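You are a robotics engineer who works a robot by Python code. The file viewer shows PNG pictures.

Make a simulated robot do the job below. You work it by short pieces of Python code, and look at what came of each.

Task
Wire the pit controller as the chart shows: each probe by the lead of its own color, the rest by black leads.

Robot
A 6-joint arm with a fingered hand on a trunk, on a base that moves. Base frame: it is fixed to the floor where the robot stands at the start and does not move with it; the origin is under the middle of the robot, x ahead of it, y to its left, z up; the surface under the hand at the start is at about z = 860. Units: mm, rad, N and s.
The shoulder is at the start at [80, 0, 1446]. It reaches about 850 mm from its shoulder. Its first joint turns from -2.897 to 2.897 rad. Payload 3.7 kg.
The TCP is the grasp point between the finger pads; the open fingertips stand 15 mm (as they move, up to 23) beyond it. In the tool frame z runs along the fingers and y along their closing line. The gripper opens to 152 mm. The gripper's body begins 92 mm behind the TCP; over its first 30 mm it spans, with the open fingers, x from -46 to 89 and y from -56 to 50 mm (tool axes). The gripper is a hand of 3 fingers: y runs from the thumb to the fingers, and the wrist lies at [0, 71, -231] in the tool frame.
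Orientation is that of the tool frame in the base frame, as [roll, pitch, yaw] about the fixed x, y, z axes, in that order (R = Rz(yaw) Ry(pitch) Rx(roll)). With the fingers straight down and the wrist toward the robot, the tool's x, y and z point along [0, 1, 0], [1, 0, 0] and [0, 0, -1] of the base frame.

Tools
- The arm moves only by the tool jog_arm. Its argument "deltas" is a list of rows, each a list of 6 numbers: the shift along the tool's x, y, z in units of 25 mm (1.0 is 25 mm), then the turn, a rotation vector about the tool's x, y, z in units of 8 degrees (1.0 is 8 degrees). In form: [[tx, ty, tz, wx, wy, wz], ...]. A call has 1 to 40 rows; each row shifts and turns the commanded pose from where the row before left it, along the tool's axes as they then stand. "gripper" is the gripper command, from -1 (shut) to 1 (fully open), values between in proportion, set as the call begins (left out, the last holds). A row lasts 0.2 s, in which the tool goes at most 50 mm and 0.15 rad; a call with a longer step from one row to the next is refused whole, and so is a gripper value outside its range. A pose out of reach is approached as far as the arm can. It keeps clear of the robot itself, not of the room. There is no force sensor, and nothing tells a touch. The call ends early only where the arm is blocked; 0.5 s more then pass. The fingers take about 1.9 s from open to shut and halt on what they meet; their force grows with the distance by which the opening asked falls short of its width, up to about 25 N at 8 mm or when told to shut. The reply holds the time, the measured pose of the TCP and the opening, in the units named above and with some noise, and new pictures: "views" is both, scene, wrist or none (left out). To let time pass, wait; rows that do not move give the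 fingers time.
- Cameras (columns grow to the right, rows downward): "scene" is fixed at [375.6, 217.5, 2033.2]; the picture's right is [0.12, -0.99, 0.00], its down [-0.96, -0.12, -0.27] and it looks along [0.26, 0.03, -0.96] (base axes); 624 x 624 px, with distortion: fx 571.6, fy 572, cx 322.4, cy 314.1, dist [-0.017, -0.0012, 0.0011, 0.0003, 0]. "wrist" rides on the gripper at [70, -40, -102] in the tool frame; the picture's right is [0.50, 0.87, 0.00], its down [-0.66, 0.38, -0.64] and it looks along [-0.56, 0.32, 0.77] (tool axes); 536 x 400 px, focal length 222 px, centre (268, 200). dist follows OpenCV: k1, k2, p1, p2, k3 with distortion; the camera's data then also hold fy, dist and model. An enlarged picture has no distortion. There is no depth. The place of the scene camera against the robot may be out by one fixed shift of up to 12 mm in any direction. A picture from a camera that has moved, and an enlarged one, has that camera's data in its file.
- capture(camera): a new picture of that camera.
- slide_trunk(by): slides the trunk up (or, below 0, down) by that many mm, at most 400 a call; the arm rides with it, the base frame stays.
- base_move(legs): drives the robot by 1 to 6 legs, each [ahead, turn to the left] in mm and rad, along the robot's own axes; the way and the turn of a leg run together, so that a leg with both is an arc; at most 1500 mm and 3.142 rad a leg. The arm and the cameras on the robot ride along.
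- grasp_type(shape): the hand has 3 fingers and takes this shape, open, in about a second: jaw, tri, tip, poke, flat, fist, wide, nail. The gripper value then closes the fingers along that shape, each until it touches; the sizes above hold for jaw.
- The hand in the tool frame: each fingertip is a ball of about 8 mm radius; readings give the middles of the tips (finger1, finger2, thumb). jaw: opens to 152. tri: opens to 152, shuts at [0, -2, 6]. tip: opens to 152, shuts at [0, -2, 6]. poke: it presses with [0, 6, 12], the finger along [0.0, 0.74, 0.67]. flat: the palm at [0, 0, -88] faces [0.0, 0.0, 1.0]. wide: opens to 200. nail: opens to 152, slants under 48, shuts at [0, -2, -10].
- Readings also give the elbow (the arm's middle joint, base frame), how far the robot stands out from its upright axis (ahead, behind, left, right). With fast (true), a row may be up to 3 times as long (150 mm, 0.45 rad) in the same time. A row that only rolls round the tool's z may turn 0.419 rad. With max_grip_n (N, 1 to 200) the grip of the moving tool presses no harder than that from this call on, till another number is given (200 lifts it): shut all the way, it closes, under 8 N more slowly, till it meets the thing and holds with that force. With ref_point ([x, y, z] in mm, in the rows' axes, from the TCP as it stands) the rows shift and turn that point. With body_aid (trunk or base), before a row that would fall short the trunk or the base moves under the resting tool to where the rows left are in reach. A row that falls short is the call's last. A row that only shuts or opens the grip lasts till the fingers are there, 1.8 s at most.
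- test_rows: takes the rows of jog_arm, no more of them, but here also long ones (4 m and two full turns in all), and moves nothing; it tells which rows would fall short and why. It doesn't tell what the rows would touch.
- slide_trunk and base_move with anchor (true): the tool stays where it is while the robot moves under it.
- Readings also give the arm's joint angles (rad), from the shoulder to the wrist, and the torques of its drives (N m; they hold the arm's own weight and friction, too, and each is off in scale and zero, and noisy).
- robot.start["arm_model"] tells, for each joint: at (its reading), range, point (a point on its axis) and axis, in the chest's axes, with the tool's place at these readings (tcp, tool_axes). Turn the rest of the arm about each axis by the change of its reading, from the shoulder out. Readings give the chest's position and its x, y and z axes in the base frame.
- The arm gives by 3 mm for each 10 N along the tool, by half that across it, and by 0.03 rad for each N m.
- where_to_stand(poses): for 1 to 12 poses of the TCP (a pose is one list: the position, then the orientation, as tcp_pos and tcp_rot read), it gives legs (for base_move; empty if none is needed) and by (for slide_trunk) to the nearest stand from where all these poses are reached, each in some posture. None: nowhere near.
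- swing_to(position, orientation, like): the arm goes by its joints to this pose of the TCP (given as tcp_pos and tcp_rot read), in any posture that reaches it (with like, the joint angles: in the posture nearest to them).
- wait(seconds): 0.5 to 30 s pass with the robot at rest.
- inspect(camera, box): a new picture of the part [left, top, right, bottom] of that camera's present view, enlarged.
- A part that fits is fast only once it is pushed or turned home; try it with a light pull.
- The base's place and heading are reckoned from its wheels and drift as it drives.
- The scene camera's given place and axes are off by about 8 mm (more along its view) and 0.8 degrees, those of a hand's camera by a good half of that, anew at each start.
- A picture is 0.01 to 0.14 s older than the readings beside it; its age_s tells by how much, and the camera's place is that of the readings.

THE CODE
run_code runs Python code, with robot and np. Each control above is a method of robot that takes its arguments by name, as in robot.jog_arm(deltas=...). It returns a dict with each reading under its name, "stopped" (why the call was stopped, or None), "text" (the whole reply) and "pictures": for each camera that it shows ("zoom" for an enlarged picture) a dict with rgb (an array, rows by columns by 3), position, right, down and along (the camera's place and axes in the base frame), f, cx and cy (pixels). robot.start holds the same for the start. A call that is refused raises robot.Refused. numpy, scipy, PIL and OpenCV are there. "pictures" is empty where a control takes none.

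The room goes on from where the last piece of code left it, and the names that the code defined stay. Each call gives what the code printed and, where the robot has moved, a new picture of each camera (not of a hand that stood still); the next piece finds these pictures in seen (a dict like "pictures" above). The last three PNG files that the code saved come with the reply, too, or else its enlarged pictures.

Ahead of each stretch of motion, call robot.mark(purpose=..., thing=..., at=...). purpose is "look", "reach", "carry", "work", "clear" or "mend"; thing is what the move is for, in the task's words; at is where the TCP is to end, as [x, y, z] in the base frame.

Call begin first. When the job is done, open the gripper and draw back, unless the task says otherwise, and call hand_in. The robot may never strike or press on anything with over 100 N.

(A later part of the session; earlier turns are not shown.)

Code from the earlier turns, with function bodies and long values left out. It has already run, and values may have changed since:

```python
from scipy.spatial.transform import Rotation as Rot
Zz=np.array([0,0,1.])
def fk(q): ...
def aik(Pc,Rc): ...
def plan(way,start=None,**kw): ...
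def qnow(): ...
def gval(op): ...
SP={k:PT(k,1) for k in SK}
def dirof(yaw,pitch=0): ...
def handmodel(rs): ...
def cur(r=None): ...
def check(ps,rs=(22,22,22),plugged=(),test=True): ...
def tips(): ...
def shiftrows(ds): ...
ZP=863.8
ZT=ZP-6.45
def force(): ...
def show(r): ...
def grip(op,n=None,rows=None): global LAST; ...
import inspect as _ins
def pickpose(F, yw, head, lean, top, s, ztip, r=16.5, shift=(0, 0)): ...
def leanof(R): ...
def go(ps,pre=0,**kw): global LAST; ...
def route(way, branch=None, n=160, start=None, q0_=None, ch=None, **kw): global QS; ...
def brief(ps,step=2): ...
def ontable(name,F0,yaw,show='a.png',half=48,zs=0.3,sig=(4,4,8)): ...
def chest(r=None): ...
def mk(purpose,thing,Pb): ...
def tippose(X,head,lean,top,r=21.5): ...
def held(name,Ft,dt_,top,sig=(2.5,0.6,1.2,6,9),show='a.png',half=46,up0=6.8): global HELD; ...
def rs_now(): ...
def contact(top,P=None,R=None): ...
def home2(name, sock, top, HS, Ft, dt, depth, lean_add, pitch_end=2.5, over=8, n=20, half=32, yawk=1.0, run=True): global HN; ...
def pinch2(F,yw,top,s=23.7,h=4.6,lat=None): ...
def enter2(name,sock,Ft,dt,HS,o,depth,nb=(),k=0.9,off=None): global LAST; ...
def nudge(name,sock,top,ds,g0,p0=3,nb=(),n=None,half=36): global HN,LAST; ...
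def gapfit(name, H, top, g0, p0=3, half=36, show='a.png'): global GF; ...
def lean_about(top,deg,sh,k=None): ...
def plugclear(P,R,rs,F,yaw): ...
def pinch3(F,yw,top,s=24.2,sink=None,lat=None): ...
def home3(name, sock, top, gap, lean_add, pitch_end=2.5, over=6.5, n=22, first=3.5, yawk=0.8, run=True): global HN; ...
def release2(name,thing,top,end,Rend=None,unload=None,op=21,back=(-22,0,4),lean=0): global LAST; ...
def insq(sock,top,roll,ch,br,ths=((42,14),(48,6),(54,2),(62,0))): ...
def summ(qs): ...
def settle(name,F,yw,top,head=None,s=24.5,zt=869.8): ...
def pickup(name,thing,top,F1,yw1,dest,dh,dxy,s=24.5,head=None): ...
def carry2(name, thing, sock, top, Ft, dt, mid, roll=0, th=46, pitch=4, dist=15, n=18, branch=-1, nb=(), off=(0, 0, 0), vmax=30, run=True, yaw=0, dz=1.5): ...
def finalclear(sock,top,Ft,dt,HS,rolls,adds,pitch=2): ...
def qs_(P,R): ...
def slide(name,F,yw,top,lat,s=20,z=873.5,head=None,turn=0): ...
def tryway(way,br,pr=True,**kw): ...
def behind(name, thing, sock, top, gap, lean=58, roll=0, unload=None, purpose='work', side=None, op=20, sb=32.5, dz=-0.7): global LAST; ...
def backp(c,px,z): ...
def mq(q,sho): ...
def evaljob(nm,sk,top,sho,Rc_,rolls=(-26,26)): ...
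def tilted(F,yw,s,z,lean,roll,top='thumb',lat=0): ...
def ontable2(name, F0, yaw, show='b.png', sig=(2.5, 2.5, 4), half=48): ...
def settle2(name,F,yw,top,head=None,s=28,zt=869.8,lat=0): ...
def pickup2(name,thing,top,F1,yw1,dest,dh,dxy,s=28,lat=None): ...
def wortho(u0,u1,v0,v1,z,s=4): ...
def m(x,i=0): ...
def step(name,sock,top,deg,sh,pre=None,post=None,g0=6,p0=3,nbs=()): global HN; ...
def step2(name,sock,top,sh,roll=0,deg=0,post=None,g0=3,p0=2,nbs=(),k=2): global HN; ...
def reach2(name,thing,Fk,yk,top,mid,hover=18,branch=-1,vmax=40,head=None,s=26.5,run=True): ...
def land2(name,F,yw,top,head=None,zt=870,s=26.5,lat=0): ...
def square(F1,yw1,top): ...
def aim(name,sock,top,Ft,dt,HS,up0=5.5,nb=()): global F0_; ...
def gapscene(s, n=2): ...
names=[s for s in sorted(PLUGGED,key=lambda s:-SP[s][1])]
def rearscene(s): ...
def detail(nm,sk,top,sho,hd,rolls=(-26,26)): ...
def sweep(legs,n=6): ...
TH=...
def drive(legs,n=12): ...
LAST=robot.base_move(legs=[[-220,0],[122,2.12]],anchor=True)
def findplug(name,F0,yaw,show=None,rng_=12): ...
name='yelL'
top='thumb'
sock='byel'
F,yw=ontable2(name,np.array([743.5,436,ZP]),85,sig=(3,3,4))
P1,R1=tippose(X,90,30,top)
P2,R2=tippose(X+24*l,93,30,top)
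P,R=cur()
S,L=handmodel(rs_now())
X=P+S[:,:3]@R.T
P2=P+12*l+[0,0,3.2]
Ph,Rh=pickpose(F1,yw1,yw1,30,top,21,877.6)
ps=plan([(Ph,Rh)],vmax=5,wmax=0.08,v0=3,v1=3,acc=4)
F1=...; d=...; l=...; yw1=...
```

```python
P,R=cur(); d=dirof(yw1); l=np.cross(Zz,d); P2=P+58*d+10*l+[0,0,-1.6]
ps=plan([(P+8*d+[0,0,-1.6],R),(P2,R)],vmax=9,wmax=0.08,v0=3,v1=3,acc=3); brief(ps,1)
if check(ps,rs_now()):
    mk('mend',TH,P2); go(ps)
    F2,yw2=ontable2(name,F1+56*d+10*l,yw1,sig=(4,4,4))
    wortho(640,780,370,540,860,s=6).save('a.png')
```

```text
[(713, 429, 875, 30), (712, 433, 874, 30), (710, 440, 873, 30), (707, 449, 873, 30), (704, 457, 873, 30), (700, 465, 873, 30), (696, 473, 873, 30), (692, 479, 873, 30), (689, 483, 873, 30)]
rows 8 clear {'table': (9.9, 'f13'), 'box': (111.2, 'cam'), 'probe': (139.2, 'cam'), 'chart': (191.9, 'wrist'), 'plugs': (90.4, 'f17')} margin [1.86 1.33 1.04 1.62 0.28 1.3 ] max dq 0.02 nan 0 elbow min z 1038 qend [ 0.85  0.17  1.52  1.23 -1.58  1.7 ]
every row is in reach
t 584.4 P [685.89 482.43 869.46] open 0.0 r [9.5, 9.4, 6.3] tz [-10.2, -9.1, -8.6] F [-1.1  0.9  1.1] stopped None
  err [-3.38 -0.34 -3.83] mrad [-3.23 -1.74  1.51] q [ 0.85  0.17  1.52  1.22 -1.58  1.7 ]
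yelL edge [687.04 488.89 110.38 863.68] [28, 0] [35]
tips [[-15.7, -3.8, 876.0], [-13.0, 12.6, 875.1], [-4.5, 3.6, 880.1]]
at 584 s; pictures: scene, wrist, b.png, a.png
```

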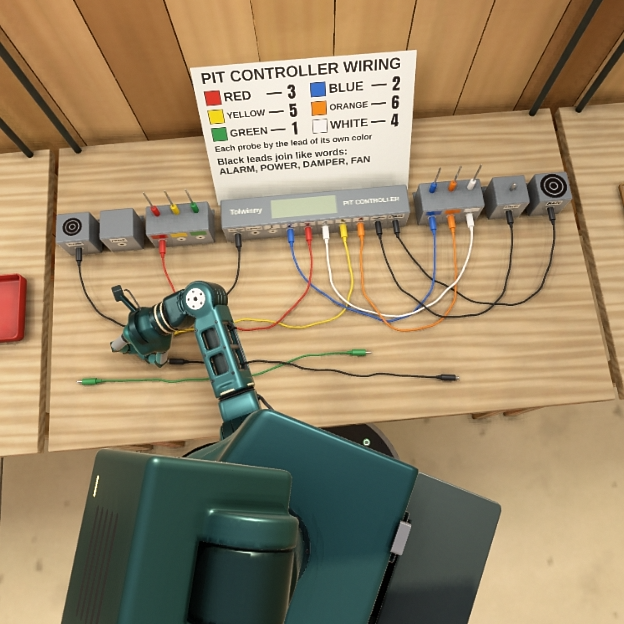

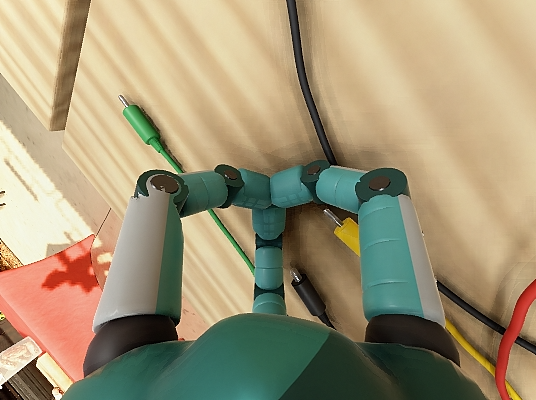

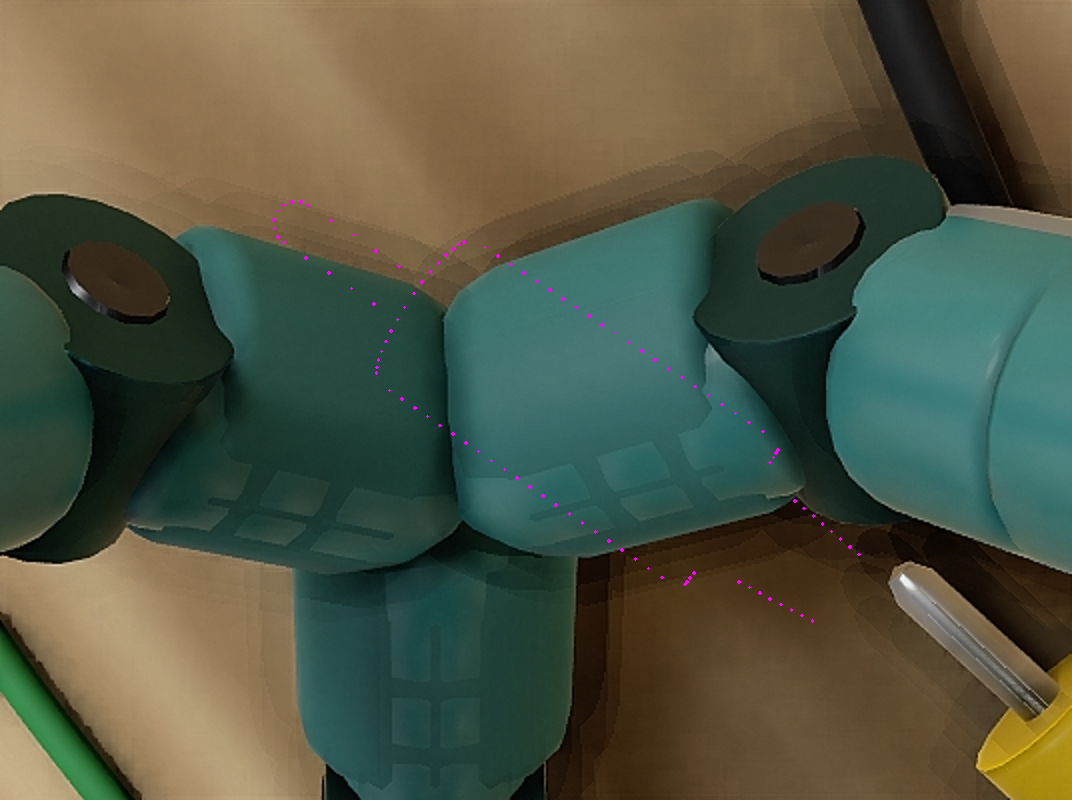

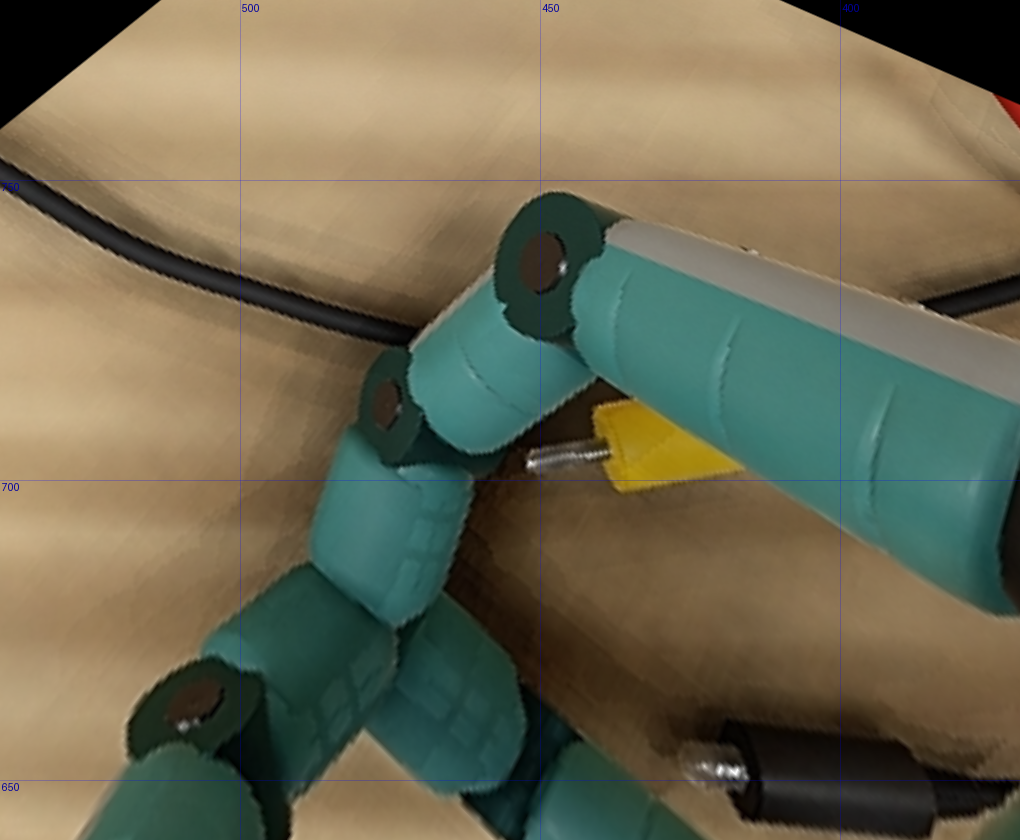

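```python
F,yw=ontable2(name,np.array([708,439,ZP]),101,sig=(2,2,4),show='a.png')
P,R=cur(); T=tips(); S,L=handmodel(rs_now()); X=P+S[:,:3]@R.T; print('knuckles',X[L.index('f13')],X[L.index('f23')])
Ph,Rh=pickpose(F,yw,yw,30,top,-27,869.8); print(Ph-P)
ps1=plan([(np.r_[P[0]-3,P[1],Ph[2]+0.3],R)],vmax=4,v0=3,v1=3,acc=4); brief(ps1,1)
ps2=plan([(Ph,Rh)],start=ps1[-1],vmax=7,v0=3,v1=3,acc=4); brief(ps2,1)
check(ps1,rs_now()); check(ps2,(21.5,)*3,test=False)
```

```text
yelL edge [706.86 440.11 100.47 863.67] [56, 0] [56]
tips [[36.7, 4.2, 876.0], [36.6, 20.8, 875.1], [46.5, 13.4, 880.1]]
knuckles [716.29 468.29 874.66] [664.9  456.36 874.77]
[13.88 -3.93 -2.65]
[(686, 482, 869, 30), (684, 482, 868, 30), (683, 482, 867, 30)]
[(683, 482, 867, 30), (686, 482, 867, 30), (691, 480, 867, 30), (696, 479, 867, 30), (700, 479, 867, 30)]
rows 2 clear {'table': (4.5, 'f13'), 'box': (134.6, 'cam'), 'probe': (171.0, 'wrist'), 'chart': (219.2, 'wrist'), 'plugs': (119.9, 'f17')} margin [2.02 1.31 1.04 1.64 0.43 1.31] max dq 0.0 nan 0 elbow min z 1037 qend [ 0.84  0.15  1.53  1.22 -1.58  1.69]
every row is in reach
rows 4 clear {'table': (1.2, 'f13'), 'box': (121.0, 'cam'), 'probe': (161.6, 'cam'), 'chart': (213.6, 'wrist'), 'plugs': (100.3, 'f17')} margin [2.   1.31 1.04 1.64 0.43 1.31] max dq 0.01 nan 0 elbow min z 1037 qend [ 0.87  0.18  1.5   1.22 -1.55  1.69]
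at 584 s; pictures: scene, wrist, a.png
```

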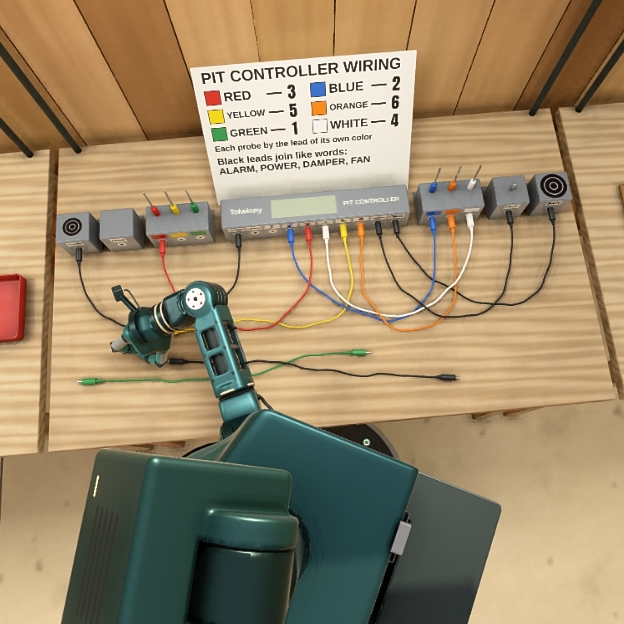

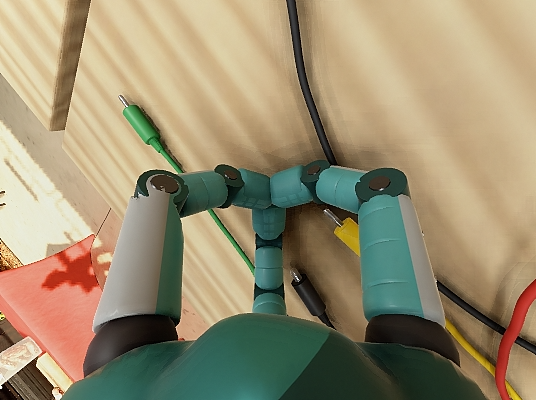

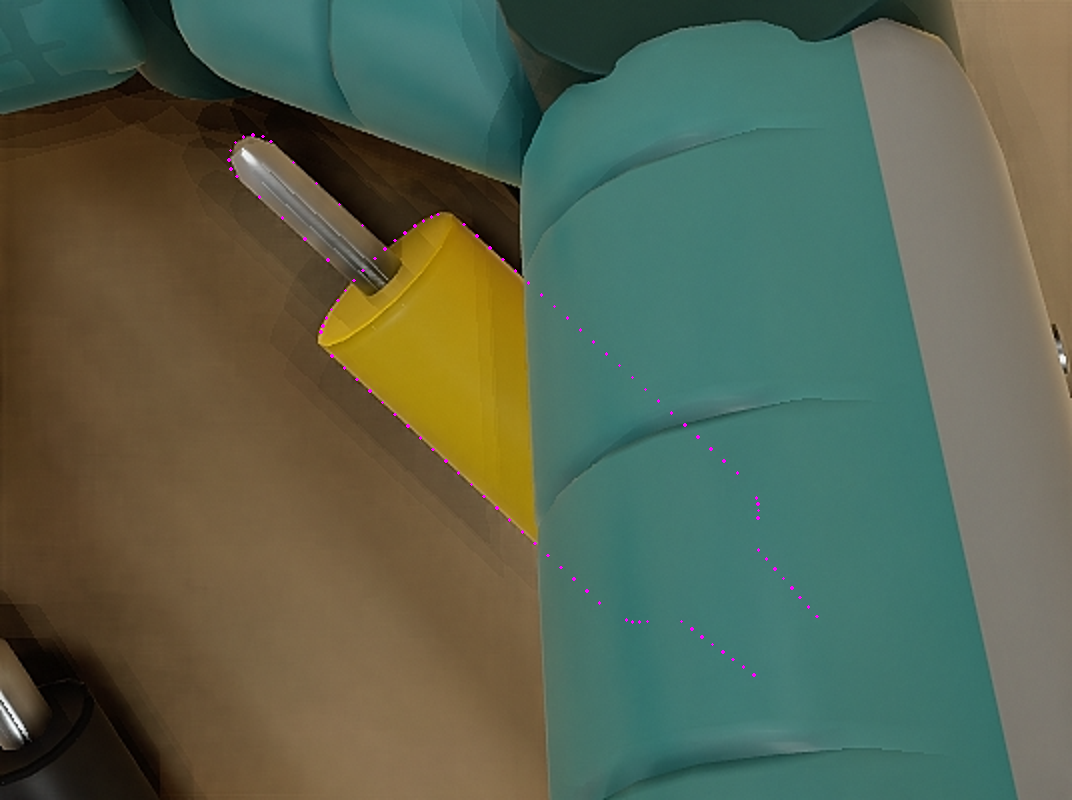

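```python
ps1=plan([(np.r_[P[0]-4,P[1],Ph[2]-0.8],R)],vmax=4,v0=3,v1=3,acc=4)
mk('mend','black ALARM cord beside the yellow plug',Ph); go(ps1)
ps2=plan([(Ph,Rh)],vmax=7,v0=3,v1=3,acc=4); go(ps2,gripper=gval(26),max_grip_n=200)
print(tips())
F,yw=ontable2(name,F,yw,sig=(2,2,3))
wortho(640,780,370,540,860,s=6).save('a.png')
```

```text
t 585.1 P [685.6  481.83 867.02] open 0.0 r [9.5, 9.4, 6.3] tz [-10.2, -9.1, -8.6] F [ 0.7 -0.6  3.3] stopped None
  err [ 3.71 -0.6   1.  ] mrad [ 0.6  -0.62  0.44] q [ 0.84  0.16  1.52  1.22 -1.58  1.69]
t 586.1 P [698.43 476.79 867.64] open 24.7 r [21.0, 21.2, 20.4] tz [-9.5, -9.6, -10.5] F [ 0.2 -0.2  2.5] stopped None
  err [-1.34 -1.72  0.82] mrad [0.45 4.57 3.23] q [ 0.86  0.17  1.51  1.22 -1.55  1.69]
[[719.15 467.3  870.91]
 [682.66 460.03 870.96]
 [696.51 489.04 886.94]]
yelL edge [709.38 437.66 100.43 864.19] [95, 0] [98]
tips [[27.4, -15.0, 870.9], [26.8, 22.2, 871.0], [52.9, 3.3, 886.9]]
at 586 s; pictures: scene, wrist, b.png, a.png
```

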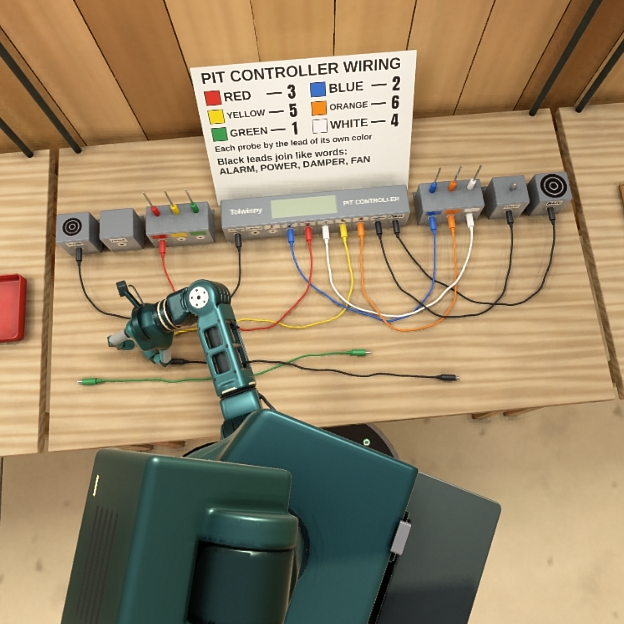

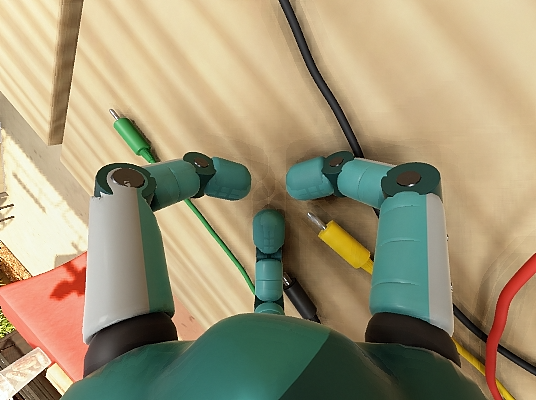

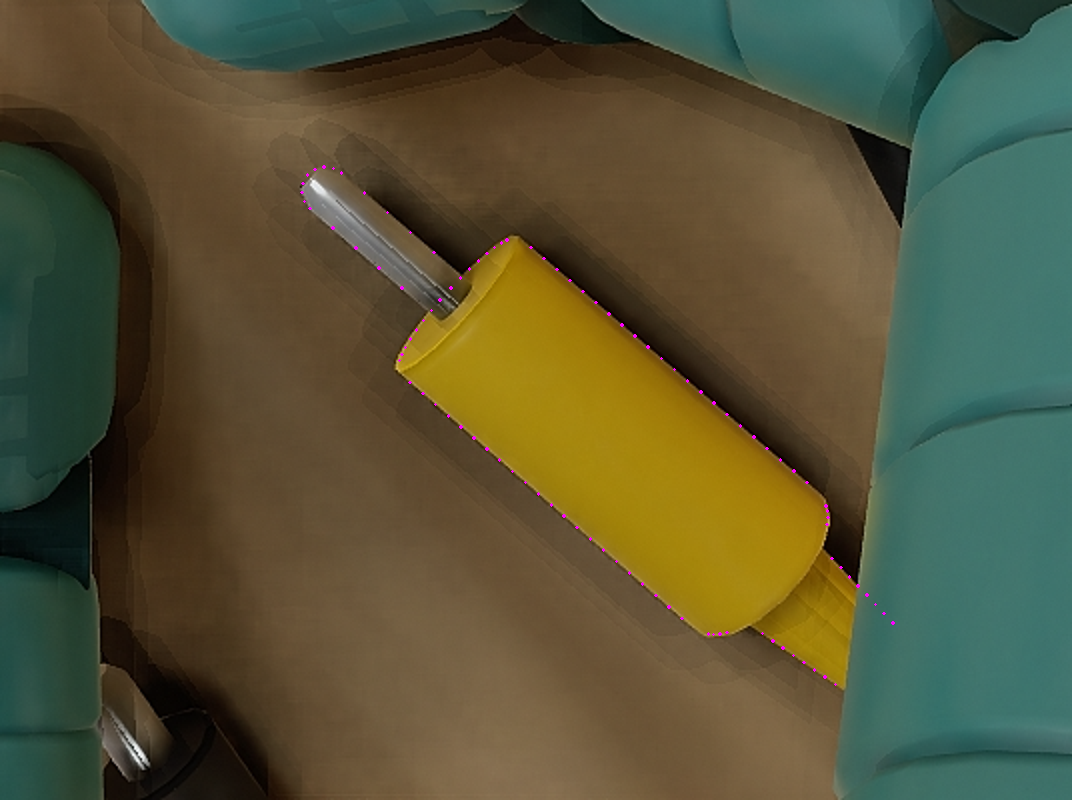

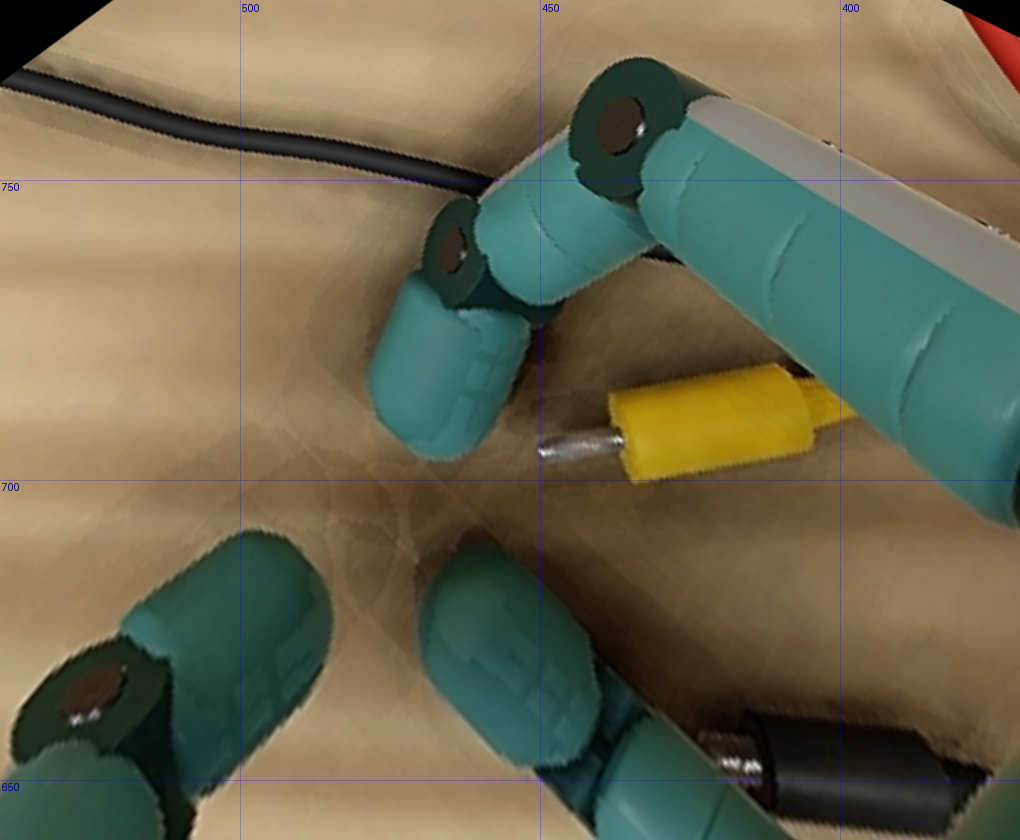

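```python
Pa,Ra=pickpose(F,yw,yw,30,top,-20,870.2,shift=(-0.8*np.cross(Zz,dirof(yw)))[:2]); Ph,Rh=pickpose(F,yw,yw,30,top,26.5,870.0,shift=(-0.8*np.cross(Zz,dirof(yw)))[:2])
ps=plan([(Pa,Ra),(Ph,Rh)],vmax=9,v0=3,v1=3,acc=3); brief(ps,1)
if check(ps,(21.5,)*3):
    mk('reach',TH,Ph); go(ps)
    F1,yw1=ontable2(name,F,yw,sig=(3,3,4)); square(F1,yw1,top)
    wortho(640,780,340,510,860,s=6).save('a.png')
```

```text
[(698, 477, 868, 30), (701, 474, 867, 30), (705, 468, 867, 30), (708, 460, 867, 30), (710, 452, 867, 30), (711, 443, 867, 30), (712, 435, 867, 30), (713, 428, 867, 30), (713, 424, 867, 30)]
rows 8 clear {'table': (1.4, 'f13'), 'box': (108.9, 'cam'), 'probe': (139.8, 'cam'), 'chart': (200.7, 'wrist'), 'plugs': (88.0, 'f17')} margin [1.84 1.33 1.06 1.63 0.31 1.31] max dq 0.02 nan 0 elbow min z 1038 qend [ 1.02  0.19  1.49  1.23 -1.7   1.63]
every row is in reach
t 588.1 P [713.81 424.75 866.01] open 26.2 r [22.0, 21.2, 20.4] tz [-9.9, -9.6, -10.5] F [ 1.  -0.9  3.9] stopped None
  err [ 1.02  1.16 -1.  ] mrad [ 2.05 -5.6   4.03] q [ 1.01  0.18  1.49  1.23 -1.69  1.63]
yelL edge [710.77 439.01  97.94 863.7 ] [79, 0] [81]
tips [[-28.1, -20.8, 869.2], [-29.0, 16.9, 869.2], [-2.1, -0.6, 885.3]]
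square True 2.9
at 588 s; pictures: scene, wrist, b.png, a.png
```

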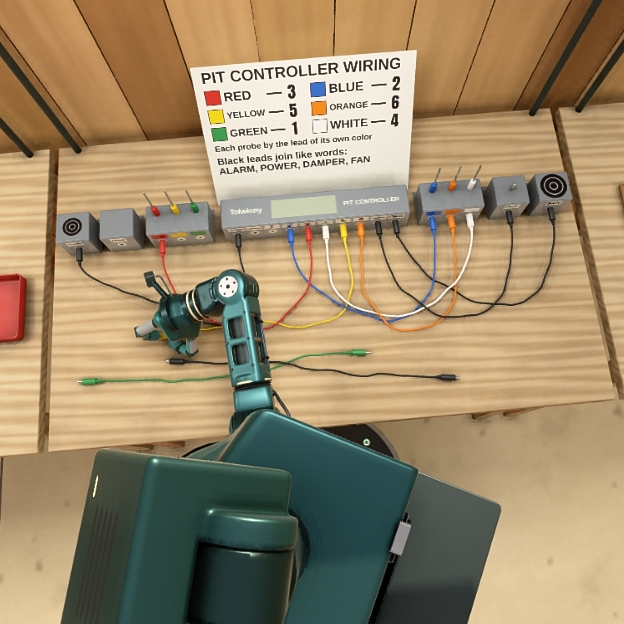

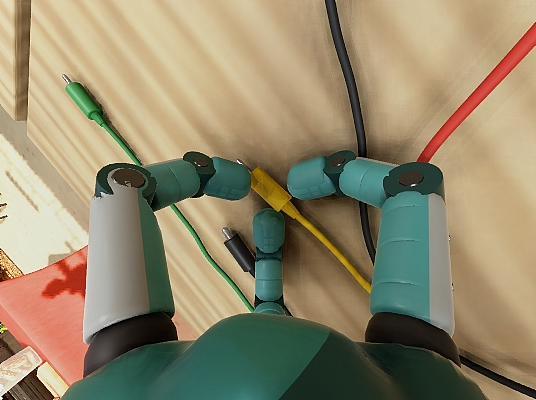

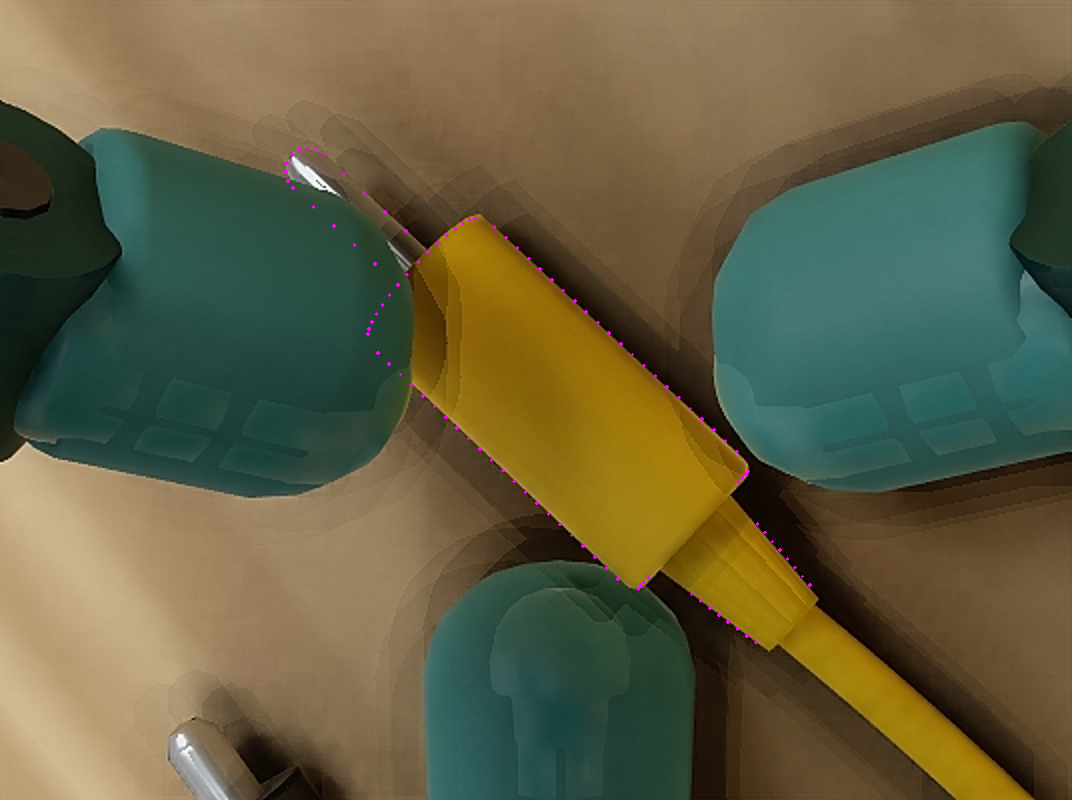

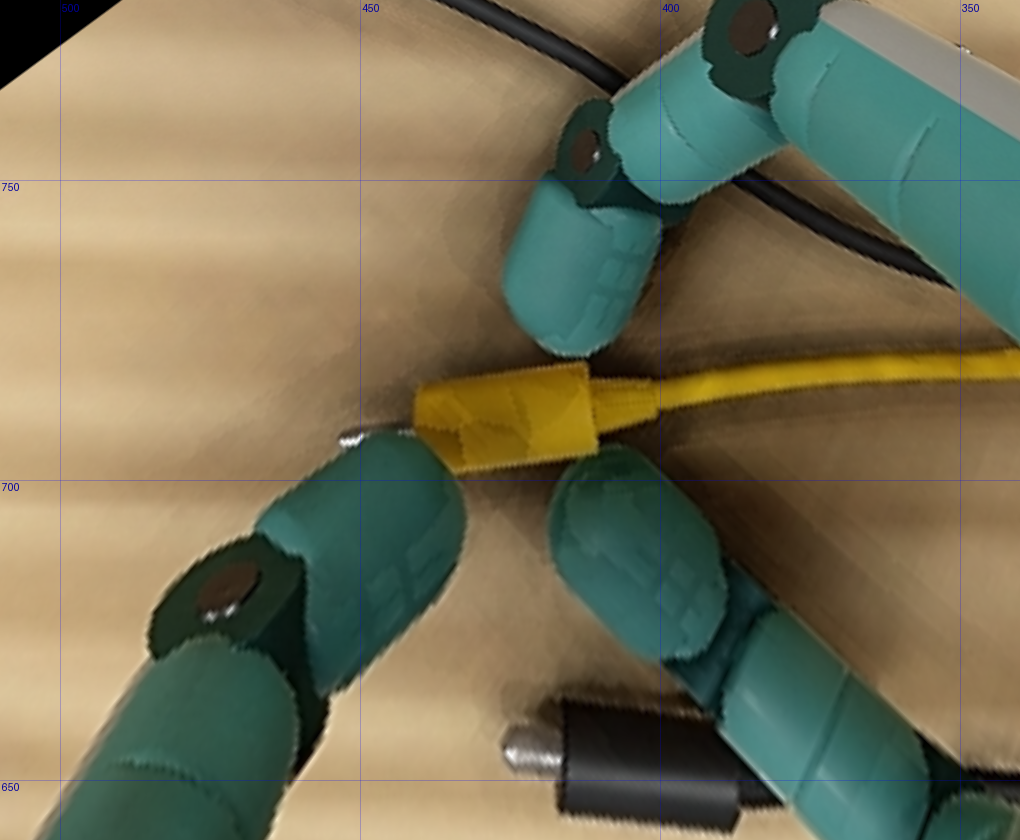

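```python
r_=pickup2(name,TH,top,F1,yw1,SP[sock]-[45,0,0],-8,(10,0),s=26.3)
if r_: Ft,dt=r_
```

```text
shift [-1.88 -0.64  0.  ] sink 2.2
t 589.3 P [710.93 423.92 865.61] open 12.6 r [15.1, 13.9, 11.7] tz [-10.2, -9.4, -12.2] F [ 1.2 -1.5  4.3] stopped None
tip z [870.35 870.06 882.04] top r 11.7
rows 5 clear {'table': (1.7, 'f23'), 'box': (110.9, 'cam'), 'probe': (133.9, 'cam'), 'chart': (201.2, 'wrist'), 'plugs': (93.1, 'f17')} margin [1.82 1.29 0.92 1.61 0.29 1.23] max dq 0.05 nan 0 elbow min z 1036 qend [ 1.04  0.14  1.65  1.26 -1.62  1.78]
every row is in reach
t 590.7 P [719.93 424.96 896.53] open 10.9 r [15.1, 13.9, 11.2] tz [-10.2, -9.4, -11.9] F [0.2 0.2 2.4] stopped None
  err [-1.    1.04 -2.08] mrad [-5.15  3.73 -9.21] q [ 1.03  0.13  1.65  1.25 -1.6   1.78]
yelL coarse [ 2.81  0.1   1.97 -3.15  2.9 ] 70 edge [ 3.05  0.12  2.13 -2.14  1.01] inl 54 [58] | s 28.8 yaw 90.1 pitch -2.4 th_rel 34.0 yaw_rel -2.1
at 591 s; pictures: scene, wrist, a.png
```

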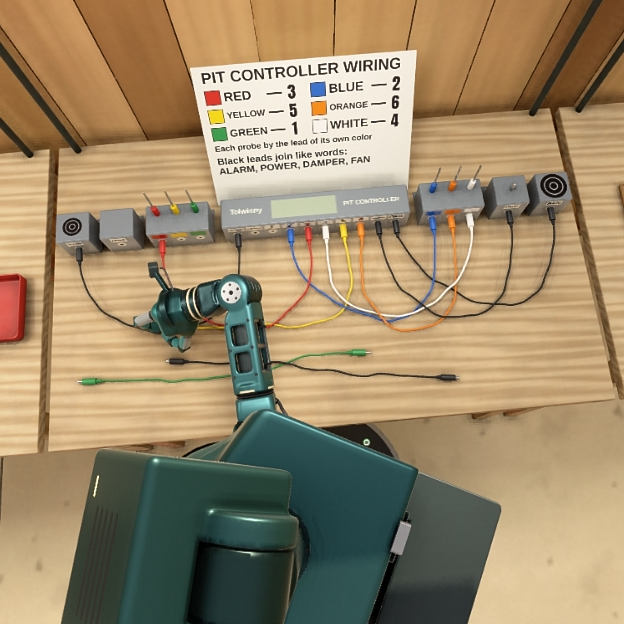

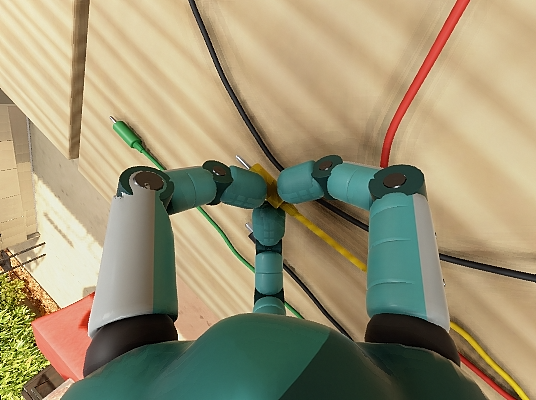

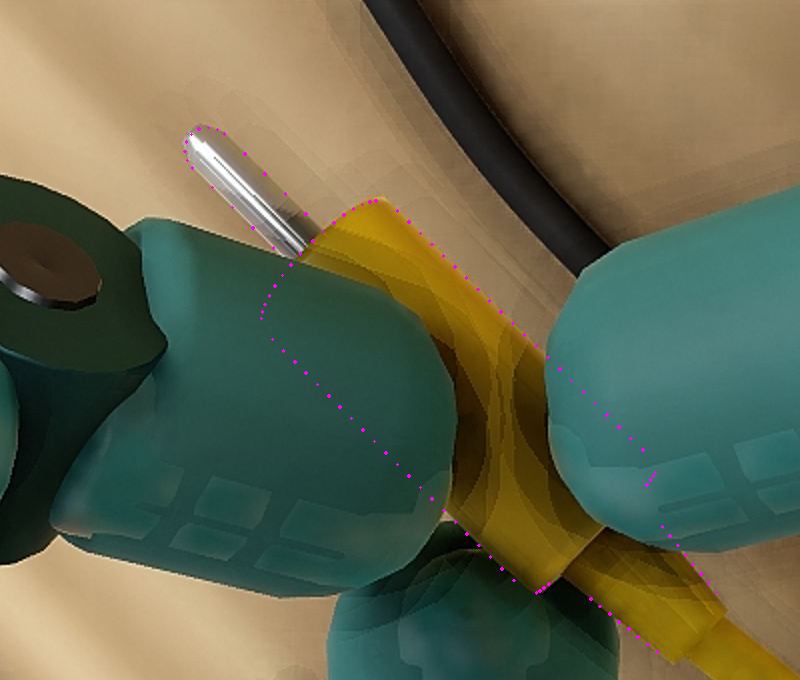

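```python
grip(0,12); Ft,dt=held(name,Ft,dt,top,up0=6.2,sig=(2.5,0.6,1.3,6,10))
r_=carry2(name,TH,sock,top,Ft,dt,[((752,425,935),None),((800,400,945),None)],roll=-26,th=42,pitch=2,dist=14,branch=1,nb=('bgr',),dz=1.2,run=False)
print(np.round(QS[::16],2))
```

```text
425, 900, 75), (722, 425, 900, 78), (722, 425, 900, 78), (722, 425, 901, 76), (722, 425, 901, 71), (723, 425, 901, 63), (723, 425, 902, 55), (723, 425, 902, 45), (723, 425, 902, 35), (723, 425, 903, 27), (723, 425, 903, 23), (724, 425, 903, 25), (724, 425, 904, 33), (724, 425, 904, 43), (724, 425, 905, 53), (724, 425, 905, 63), (725, 425, 905, 71), (725, 425, 906, 78), (725, 425, 906, 82), (725, 425, 906, 84), (725, 425, 907, 83), (726, 425, 907, 79), (726, 425, 907, 73), (726, 425, 908, 65), (726, 425, 908, 56), (726, 425, 908, 46), (727, 425, 909, 38), (727, 425, 909, 33), (727, 425, 909, 32), (727, 425, 910, 36), (727, 425, 910, 44), (728, 425, 910, 53), (728, 425, 911, 63), (728, 425, 911, 72), (728, 425, 911, 70), (729, 425, 912, 67), (729, 425, 912, 67), (729, 425, 912, 67), (729, 425, 913, 64), (729, 425, 913, 60), (730, 425, 913, 54), (730, 425, 914, 47), (730, 425, 914, 38), (730, 425, 914, 30), (730, 425, 915, 22), (731, 425, 915, 18), (731, 425, 915, 19), (731, 425, 916, 26), (731, 425, 916, 34), (732, 425, 916, 43), (732, 425, 916, 51), (732, 425, 917, 58), (732, 425, 917, 64), (732, 425, 917, 67), (733, 425, 918, 69), (733, 425, 918, 68), (733, 425, 918, 65), (733, 425, 919, 60), (733, 425, 919, 54), (734, 425, 919, 43), (734, 425, 920, 29), (734, 425, 920, 16), (735, 425, 920, 8), (735, 425, 921, 1), (735, 425, 921, 8), (735, 425, 921, 16), (735, 425, 921, 23), (736, 425, 922, 30), (736, 425, 922, 36), (736, 425, 922, 40), (736, 425, 922, 44), (736, 425, 923, 46), (737, 425, 923, 48), (737, 425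, 923, 47), (737, 425, 923, 45), (737, 425, 924, 42), (738, 425, 924, 37), (738, 425, 924, 31), (738, 425, 924, 25), (738, 425, 925, 18), (739, 425, 925, 11), (739, 425, 925, 6), (739, 425, 925, 10), (739, 425, 926, 16), (739, 425, 926, 24), (740, 425, 926, 30), (740, 425, 926, 36), (740, 425, 927, 42), (740, 425, 927, 45), (741, 425, 927, 48), (741, 425, 927, 49), (741, 425, 928, 48), (741, 425, 928, 46), (741, 425, 928, 43), (742, 425, 928, 38), (742, 425, 928, 33), (742, 425, 929, 27), (742, 425, 929, 20), (743, 425, 929, 14), (743, 425, 929, 10), (743, 425, 930, 9), (744, 425, 930, 5), (744, 425, 930, 6), (744, 425, 930, 10), (744, 425, 930, 15), (744, 425, 931, 20), (745, 425, 931, 25), (745, 425, 931, 29), (745, 425, 931, 32), (745, 425, 931, 34), (746, 425, 931, 35), (746, 425, 932, 35), (746, 425, 932, 34), (746, 425, 932, 32), (747, 425, 932, 29), (747, 425, 932, 25), (747, 425, 932, 20), (747, 425, 933, 14), (748, 425, 933, 8), (748, 425, 933, 4), (748, 425, 933, 7), (748, 425, 933, 13), (749, 425, 933, 19), (749, 425, 933, 25), (749, 425, 934, 30), (749, 425, 934, 34), (750, 425, 934, 37), (750, 425, 934, 39), (750, 425, 934, 40), (750, 425, 934, 40), (751, 425, 934, 38), (751, 425, 934, 36), (751, 425, 935, 32), (751, 425, 935, 28), (751, 425, 935, 23), (752, 425, 935, 18), (752, 425, 935, 14), (752, 425, 935, 13), (752, 425, 935, 15), (753, 425, 935, 20), (753, 425, 935, 25), (753, 425, 935, 30), (754, 425, 936, 35), (754, 425, 936, 39), (754, 425, 936, 42), (754, 425, 936, 44), (755, 425, 936, 45), (755, 425, 936, 45), (757, 424, 937, 47), (761, 423, 938, 50), (765, 421, 940, 51), (772, 417, 941, 51), (779, 412, 943, 51), (789, 406, 944, 54), (798, 401, 945, 59), (805, 398, 944, 66), (809, 396, 942, 74), (810, 396, 941, 80), (810, 395, 940, 85), (811, 395,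 940, 88), (811, 395, 940, 90), (811, 395, 940, 90), (811, 395, 940, 89), (811, 395, 939, 85), (812, 395, 939, 81), (812, 395, 939, 75), (812, 395, 939, 70), (812, 395, 939, 65), (812, 395, 938, 62), (812, 394, 938, 61), (813, 394, 938, 62), (813, 394, 938, 65), (813, 394, 938, 70), (813, 394, 937, 75), (813, 394, 937, 81), (814, 394, 937, 87), (814, 394, 937, 91), (814, 394, 936, 94), (814, 394, 936, 94), (814, 394, 936, 93), (814, 394, 936, 90), (815, 393, 935, 84), (815, 393, 935, 79), (815, 393, 935, 73), (815, 393, 935, 67), (815, 393, 934, 63), (816, 393, 934, 61), (816, 393, 934, 61), (816, 393, 934, 64), (816, 393, 933, 69), (816, 393, 933, 75), (816, 393, 933, 82), (817, 393, 933, 88), (817, 393, 932, 93), (817, 392, 932, 96), (817, 392, 932, 98), (817, 392, 932, 97), (817, 392, 931, 94), (818, 392, 931, 89), (818, 392, 931, 82), (818, 392, 931, 76), (818, 392, 930, 69), (818, 392, 930, 64), (819, 392, 930, 61), (819, 392, 929, 61), (819, 392, 929, 63), (819, 392, 929, 68), (819, 392, 929, 74), (819, 391, 928, 81), (820, 391, 928, 88), (820, 391, 928, 94), (820, 391, 927, 99), (820, 391, 927, 101), (820, 391, 927, 101), (821, 391, 927, 98), (821, 391, 926, 93), (821, 391, 926, 86), (821, 391, 926, 79), (821, 391, 926, 72), (822, 391, 925, 66), (822, 391, 925, 62), (822, 390, 925, 60), (822, 390, 924, 61), (822, 390, 924, 66), (823, 390, 924, 72), (823, 390, 924, 80), (823, 390, 923, 87), (823, 390, 923, 94), (823, 390, 923, 100), (824, 390, 922, 103), (824, 390, 922, 104), (824, 390, 922, 102), (824, 390, 922, 97), (825, 390, 921, 91), (825, 389, 921, 83), (825, 389, 921, 75), (825, 389, 920, 68), (825, 389, 920, 62), (826, 389, 920, 59), (826, 389, 920, 60), (826, 389, 919, 63), (826, 389, 919, 70), (827, 389, 919, 77), (827, 389, 918, 86), (827, 389, 918, 94),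 (827, 389, 918, 100), (828, 389, 918, 105), (828, 388, 917, 107), (828, 388, 917, 106), (828, 388, 917, 102), (829, 388, 916, 95), (829, 388, 916, 87), (829, 388, 916, 78), (829, 388, 916, 70), (830, 388, 915, 63), (830, 388, 915, 59), (830, 388, 915, 58), (831, 388, 914, 61), (831, 388, 914, 67), (831, 387, 914, 74), (831, 387, 914, 83), (832, 387, 913, 92), (832, 387, 913, 100), (832, 387, 913, 106), (833, 387, 912, 109), (833, 387, 912, 109), (833, 387, 912, 106), (834, 387, 912, 99), (834, 387, 911, 91), (834, 387, 911, 82), (834, 386, 911, 73), (835, 386, 911, 65), (835, 386, 910, 59), (835, 386, 910, 57), (836, 386, 910, 58), (836, 386, 910, 63), (836, 386, 909, 71), (837, 386, 909, 80), (837, 386, 909, 90), (838, 386, 909, 99), (838, 386, 908, 106), (838, 385, 908, 111), (839, 385, 908, 112), (839, 385, 908, 110), (839, 385, 907, 104), (840, 385, 907, 96), (840, 385, 907, 86), (840, 385, 907, 77), (841, 385, 906, 67), (841, 385, 906, 60), (842, 385, 906, 56), (842, 384, 906, 56), (842, 384, 906, 60), (843, 384, 905, 67), (843, 384, 905, 76), (844, 384, 905, 87), (844, 384, 905, 96), (845, 384, 904, 105), (845, 384, 904, 111), (845, 384, 904, 114), (846, 383, 904, 113), (846, 383, 904, 108), (847, 383, 903, 101), (847, 383, 903, 91), (848, 383, 903, 80), (848, 383, 903, 70), (849, 383, 903, 62), (849, 383, 902, 56), (850, 383, 902, 53), (851, 382, 902, 56), (852, 382, 902, 63), (853, 382, 902, 72), (853, 382, 902, 82), (854, 382, 901, 93), (855, 382, 901, 102), (856, 382, 901, 110), (857, 381, 901, 115), (858, 381, 901, 115), (859, 381, 900, 111), (860, 381, 900, 104), (862, 381, 900, 94), (863, 381, 900, 84), (864, 381, 900, 72), (864, 381, 900, 64), (865, 380, 899, 59), (866, 380, 899, 55), (866, 380, 899, 52), (867, 380, 899, 50), (867, 380, 899, 50)]
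rows 1021 clear {'table': (-169.0, 'wrist'), 'box': (-55.0, 'wrist'), 'probe': (-43.6, 'palm'), 'chart': (-55.0, 'wrist'), 'plugs': (-41.1, 'wrist')} margin [ 1.6   0.79  0.35 -0.26 -1.59 -0.11] max dq 6.18 nan 374 elbow min z 1025 qend [0.44 0.15 1.43 1.72 0.74 1.  ]
would fall short: row 10, 11, 12, 13, 14, 15, 16, 17, 18, 19, 20, 21, 22, 23, 24, 25, 26, 27, 28, 29, 30, 31, 32, 33, 34, 35, 36, 37, 38, 39, 40 (row 10: joint 5 at its end (1 is at the shoulder); short by 1.0 mm and 0.07 rad; another posture of the arm reaches the last pose; with body_aid the robot looks for a place from which the rows are in reach)
[[ -0.17  -0.67   2.45   1.25  -1.61   1.78]
 [-19.15  -0.27   1.65   1.38  -1.05   1.57]
 [-38.09  -0.28   1.25   1.49  -0.58   1.39]
 [-57.    -0.29   0.84   1.57  -0.19   1.26]
 [-56.18  -0.29   0.83   1.64   0.12   1.15]
 [-55.43  -0.29   0.82   1.68   0.36   1.08]
 [-54.85  -0.69   1.2    1.71   0.54   1.03]
 [-49.07  -0.69   1.18   1.72   0.67   1.  ]
 [-30.2   -0.69   1.15   1.73   0.74   0.98]
 [-11.    -0.69   1.12   1.74   0.78   0.97]]
at 591 s; pictures: scene, wrist, a.png
```

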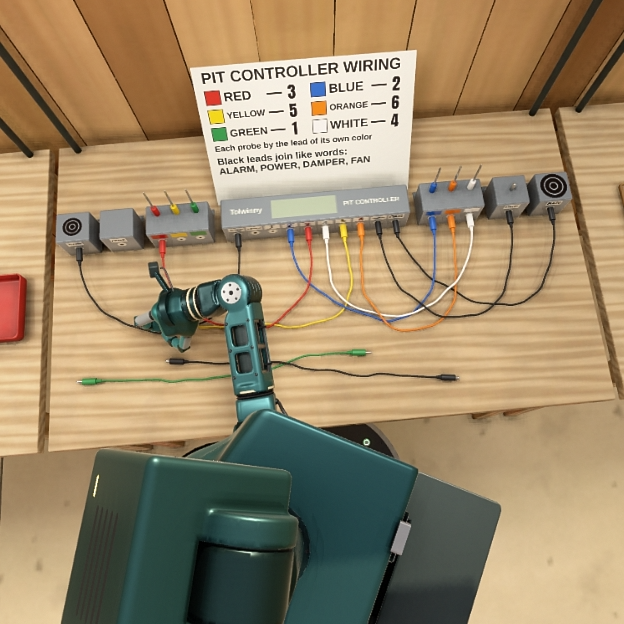

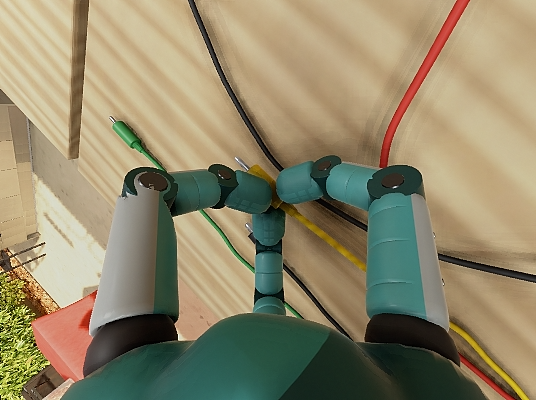

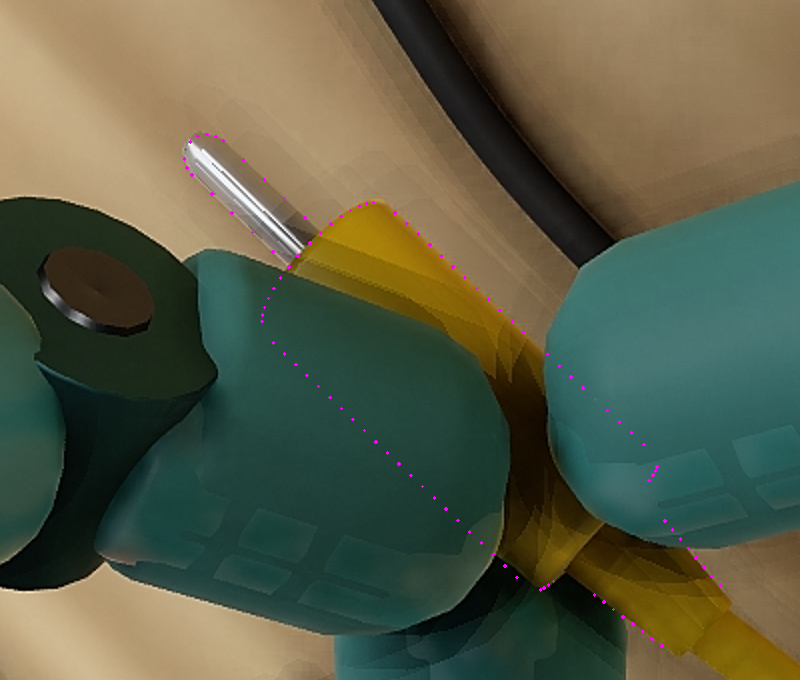

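```python
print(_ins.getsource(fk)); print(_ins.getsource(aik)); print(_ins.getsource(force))
show(LAST); Ft,dt=held(name,Ft,dt,top,up0=6.2,sig=(2.5,0.6,1.3,6,10),show=None)
import re
mine=['P0','R0','H0','G0','y0','yg0','P1','R1','P2','R2','S','L','X','T','l','d','q','z','p','C','Rc','h','x','y','s','F','Fy','Fg','G1','H1','Gg','xa','xb','pts','oL','im','lat','sh','sink','pc','Pa','Ra','Ph','Rh','Pe','Pw','ok','f','r_','yy','yg','y1','yg1','dyaw','drive','time','l_','ps1','ps2','psA','psB']
import types
for k,v in list(globals().items()):
    if isinstance(v,types.FunctionType) and v.__globals__ is globals():
        def names(co):
            out=set(i.argval for i in __import__('dis').get_instructions(co) if i.opname=='LOAD_GLOBAL')
            for c_ in co.co_consts:
                if isinstance(c_,types.CodeType): out|=names(c_)
            return out
        u_=names(v.__code__)&set(mine)
        if u_: print(k,u_)
```

```text
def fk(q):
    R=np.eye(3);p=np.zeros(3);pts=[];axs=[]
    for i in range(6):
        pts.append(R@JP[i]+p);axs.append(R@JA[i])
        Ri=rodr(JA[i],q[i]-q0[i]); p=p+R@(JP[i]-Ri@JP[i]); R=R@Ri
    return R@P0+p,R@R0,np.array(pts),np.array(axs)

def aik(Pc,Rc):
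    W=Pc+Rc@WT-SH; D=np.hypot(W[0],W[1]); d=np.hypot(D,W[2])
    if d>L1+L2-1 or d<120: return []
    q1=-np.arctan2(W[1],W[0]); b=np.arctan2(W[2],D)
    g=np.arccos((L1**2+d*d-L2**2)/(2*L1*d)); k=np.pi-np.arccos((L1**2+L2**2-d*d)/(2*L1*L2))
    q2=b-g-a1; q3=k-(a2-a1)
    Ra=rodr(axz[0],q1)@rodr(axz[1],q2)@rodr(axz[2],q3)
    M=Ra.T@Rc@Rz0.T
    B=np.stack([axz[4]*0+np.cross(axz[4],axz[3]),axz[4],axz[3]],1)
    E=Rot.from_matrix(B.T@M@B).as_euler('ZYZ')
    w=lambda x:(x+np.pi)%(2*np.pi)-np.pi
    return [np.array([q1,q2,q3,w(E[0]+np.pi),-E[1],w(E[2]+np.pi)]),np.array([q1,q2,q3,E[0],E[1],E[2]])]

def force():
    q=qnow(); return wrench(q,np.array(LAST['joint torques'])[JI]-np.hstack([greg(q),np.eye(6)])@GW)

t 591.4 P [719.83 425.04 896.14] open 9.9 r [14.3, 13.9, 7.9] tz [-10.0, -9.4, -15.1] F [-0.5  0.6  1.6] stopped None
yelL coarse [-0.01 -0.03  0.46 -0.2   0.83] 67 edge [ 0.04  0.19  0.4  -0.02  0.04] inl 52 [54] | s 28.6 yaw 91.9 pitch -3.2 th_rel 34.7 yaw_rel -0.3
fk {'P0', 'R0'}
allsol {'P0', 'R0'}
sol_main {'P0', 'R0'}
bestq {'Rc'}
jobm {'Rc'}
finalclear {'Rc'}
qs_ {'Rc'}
at 591 s; pictures: 4093_zoom.png
```

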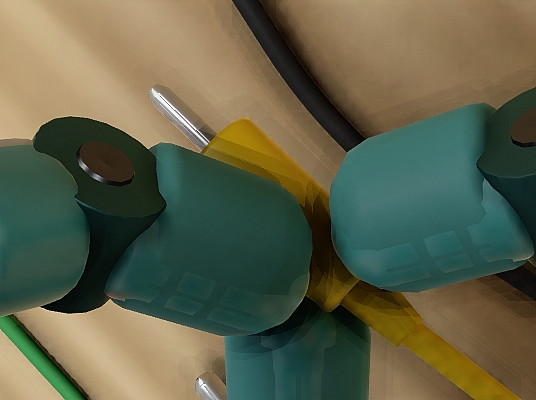

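```python
am=robot.start['arm_model']; print(am['tcp'],am['tool_axes'])
Cc,Rcc=chest(); Pn,Rn=cur(); qn=min(aik(Rcc.T@(Pn-Cc),Rcc.T@Rn),key=lambda x:np.abs(x-qnow()).sum())
P0=np.zeros(3); R0=np.eye(3); p_,R_,_,_=fk(qn)
P0=R_.T@(Rcc.T@(Pn-Cc)-p_); R0=R_.T@Rcc.T@Rn; print('recovered',P0,R0)
P0a=np.array(am['tcp'],float); R0a=np.array(am['tool_axes'],float).T; print(P0-P0a, np.abs(R0-R0a).max())
if np.abs(P0-P0a).max()<1.5 and np.abs(R0-R0a).max()<0.01: P0=P0a; R0=Rot.from_matrix(R0a).as_matrix()
C0,Rc=chest(); print('fk',C0+Rc@fk(qnow())[0],Pn); show(LAST)
def brief(ps,step=2): print([(*np.round(p[0]).astype(int).tolist(),round(leanof(p[1]))) for p in ps[::step]][:30])
r_=carry2(name,TH,sock,top,Ft,dt,[((752,425,935),None),((800,400,945),None)],roll=-26,th=37,pitch=2,dist=14,branch=1,nb=('bgr',),dz=1.2,run=False)
print(np.round(QS[::16],2))
```

```text
[531.0, -80.1, -523.3] [[0.0, 1.0, 0.0001], [1.0, 0.0, 0.0], [0.0, 0.0001, -1.0]]
recovered [ 531.03  -80.08 -523.35] [[-0.  1. -0.]
 [ 1.  0.  0.]
 [ 0. -0. -1.]]
[ 0.03  0.02 -0.05] 6.097816703539454e-05
fk [719.86 426.5  897.46] [719.83 425.04 896.14]
t 591.4 P [719.83 425.04 896.14] open 9.9 r [14.3, 13.9, 7.9] tz [-10.0, -9.4, -15.1] F [-0.  -0.8 -0.1] stopped None
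pre [867.24 379.6  898.09] 45.9
[(720, 425, 896, 32), (722, 425, 901, 36), (729, 425, 913, 46), (744, 425, 930, 54), (771, 417, 941, 56), (808, 397, 943, 52), (848, 382, 902, 46)]
rows 20 clear {'table': (17.5, 'f23'), 'box': (16.7, 'thumb5'), 'probe': (54.3, 'thumb7'), 'chart': (137.5, 'thumb3'), 'plugs': (18.0, 'f21')} margin [1.81 0.84 0.63 0.99 0.12 1.22] max dq 0.24 nan 0 elbow min z 1026 qend [0.44 0.18 1.44 1.86 0.79 0.86]
every row is in reach
[[ 1.03  0.13  1.65  1.25 -1.61  1.78]
 [ 1.01 -0.19  1.88  1.39 -1.03  1.56]
 [ 0.82 -0.3   1.93  1.52 -0.55  1.37]
 [ 0.62 -0.3   1.93  1.62 -0.16  1.22]
 [ 0.48 -0.26  1.91  1.7   0.16  1.09]
 [ 0.4  -0.19  1.88  1.76  0.41  1.  ]
 [ 0.37 -0.11  1.84  1.81  0.6   0.93]
 [ 0.35 -0.04  1.78  1.84  0.72  0.88]
 [ 0.36  0.03  1.69  1.86  0.8   0.86]
 [ 0.38  0.1   1.58  1.87  0.84  0.84]]
at 591 s; pictures: scene, wrist
```

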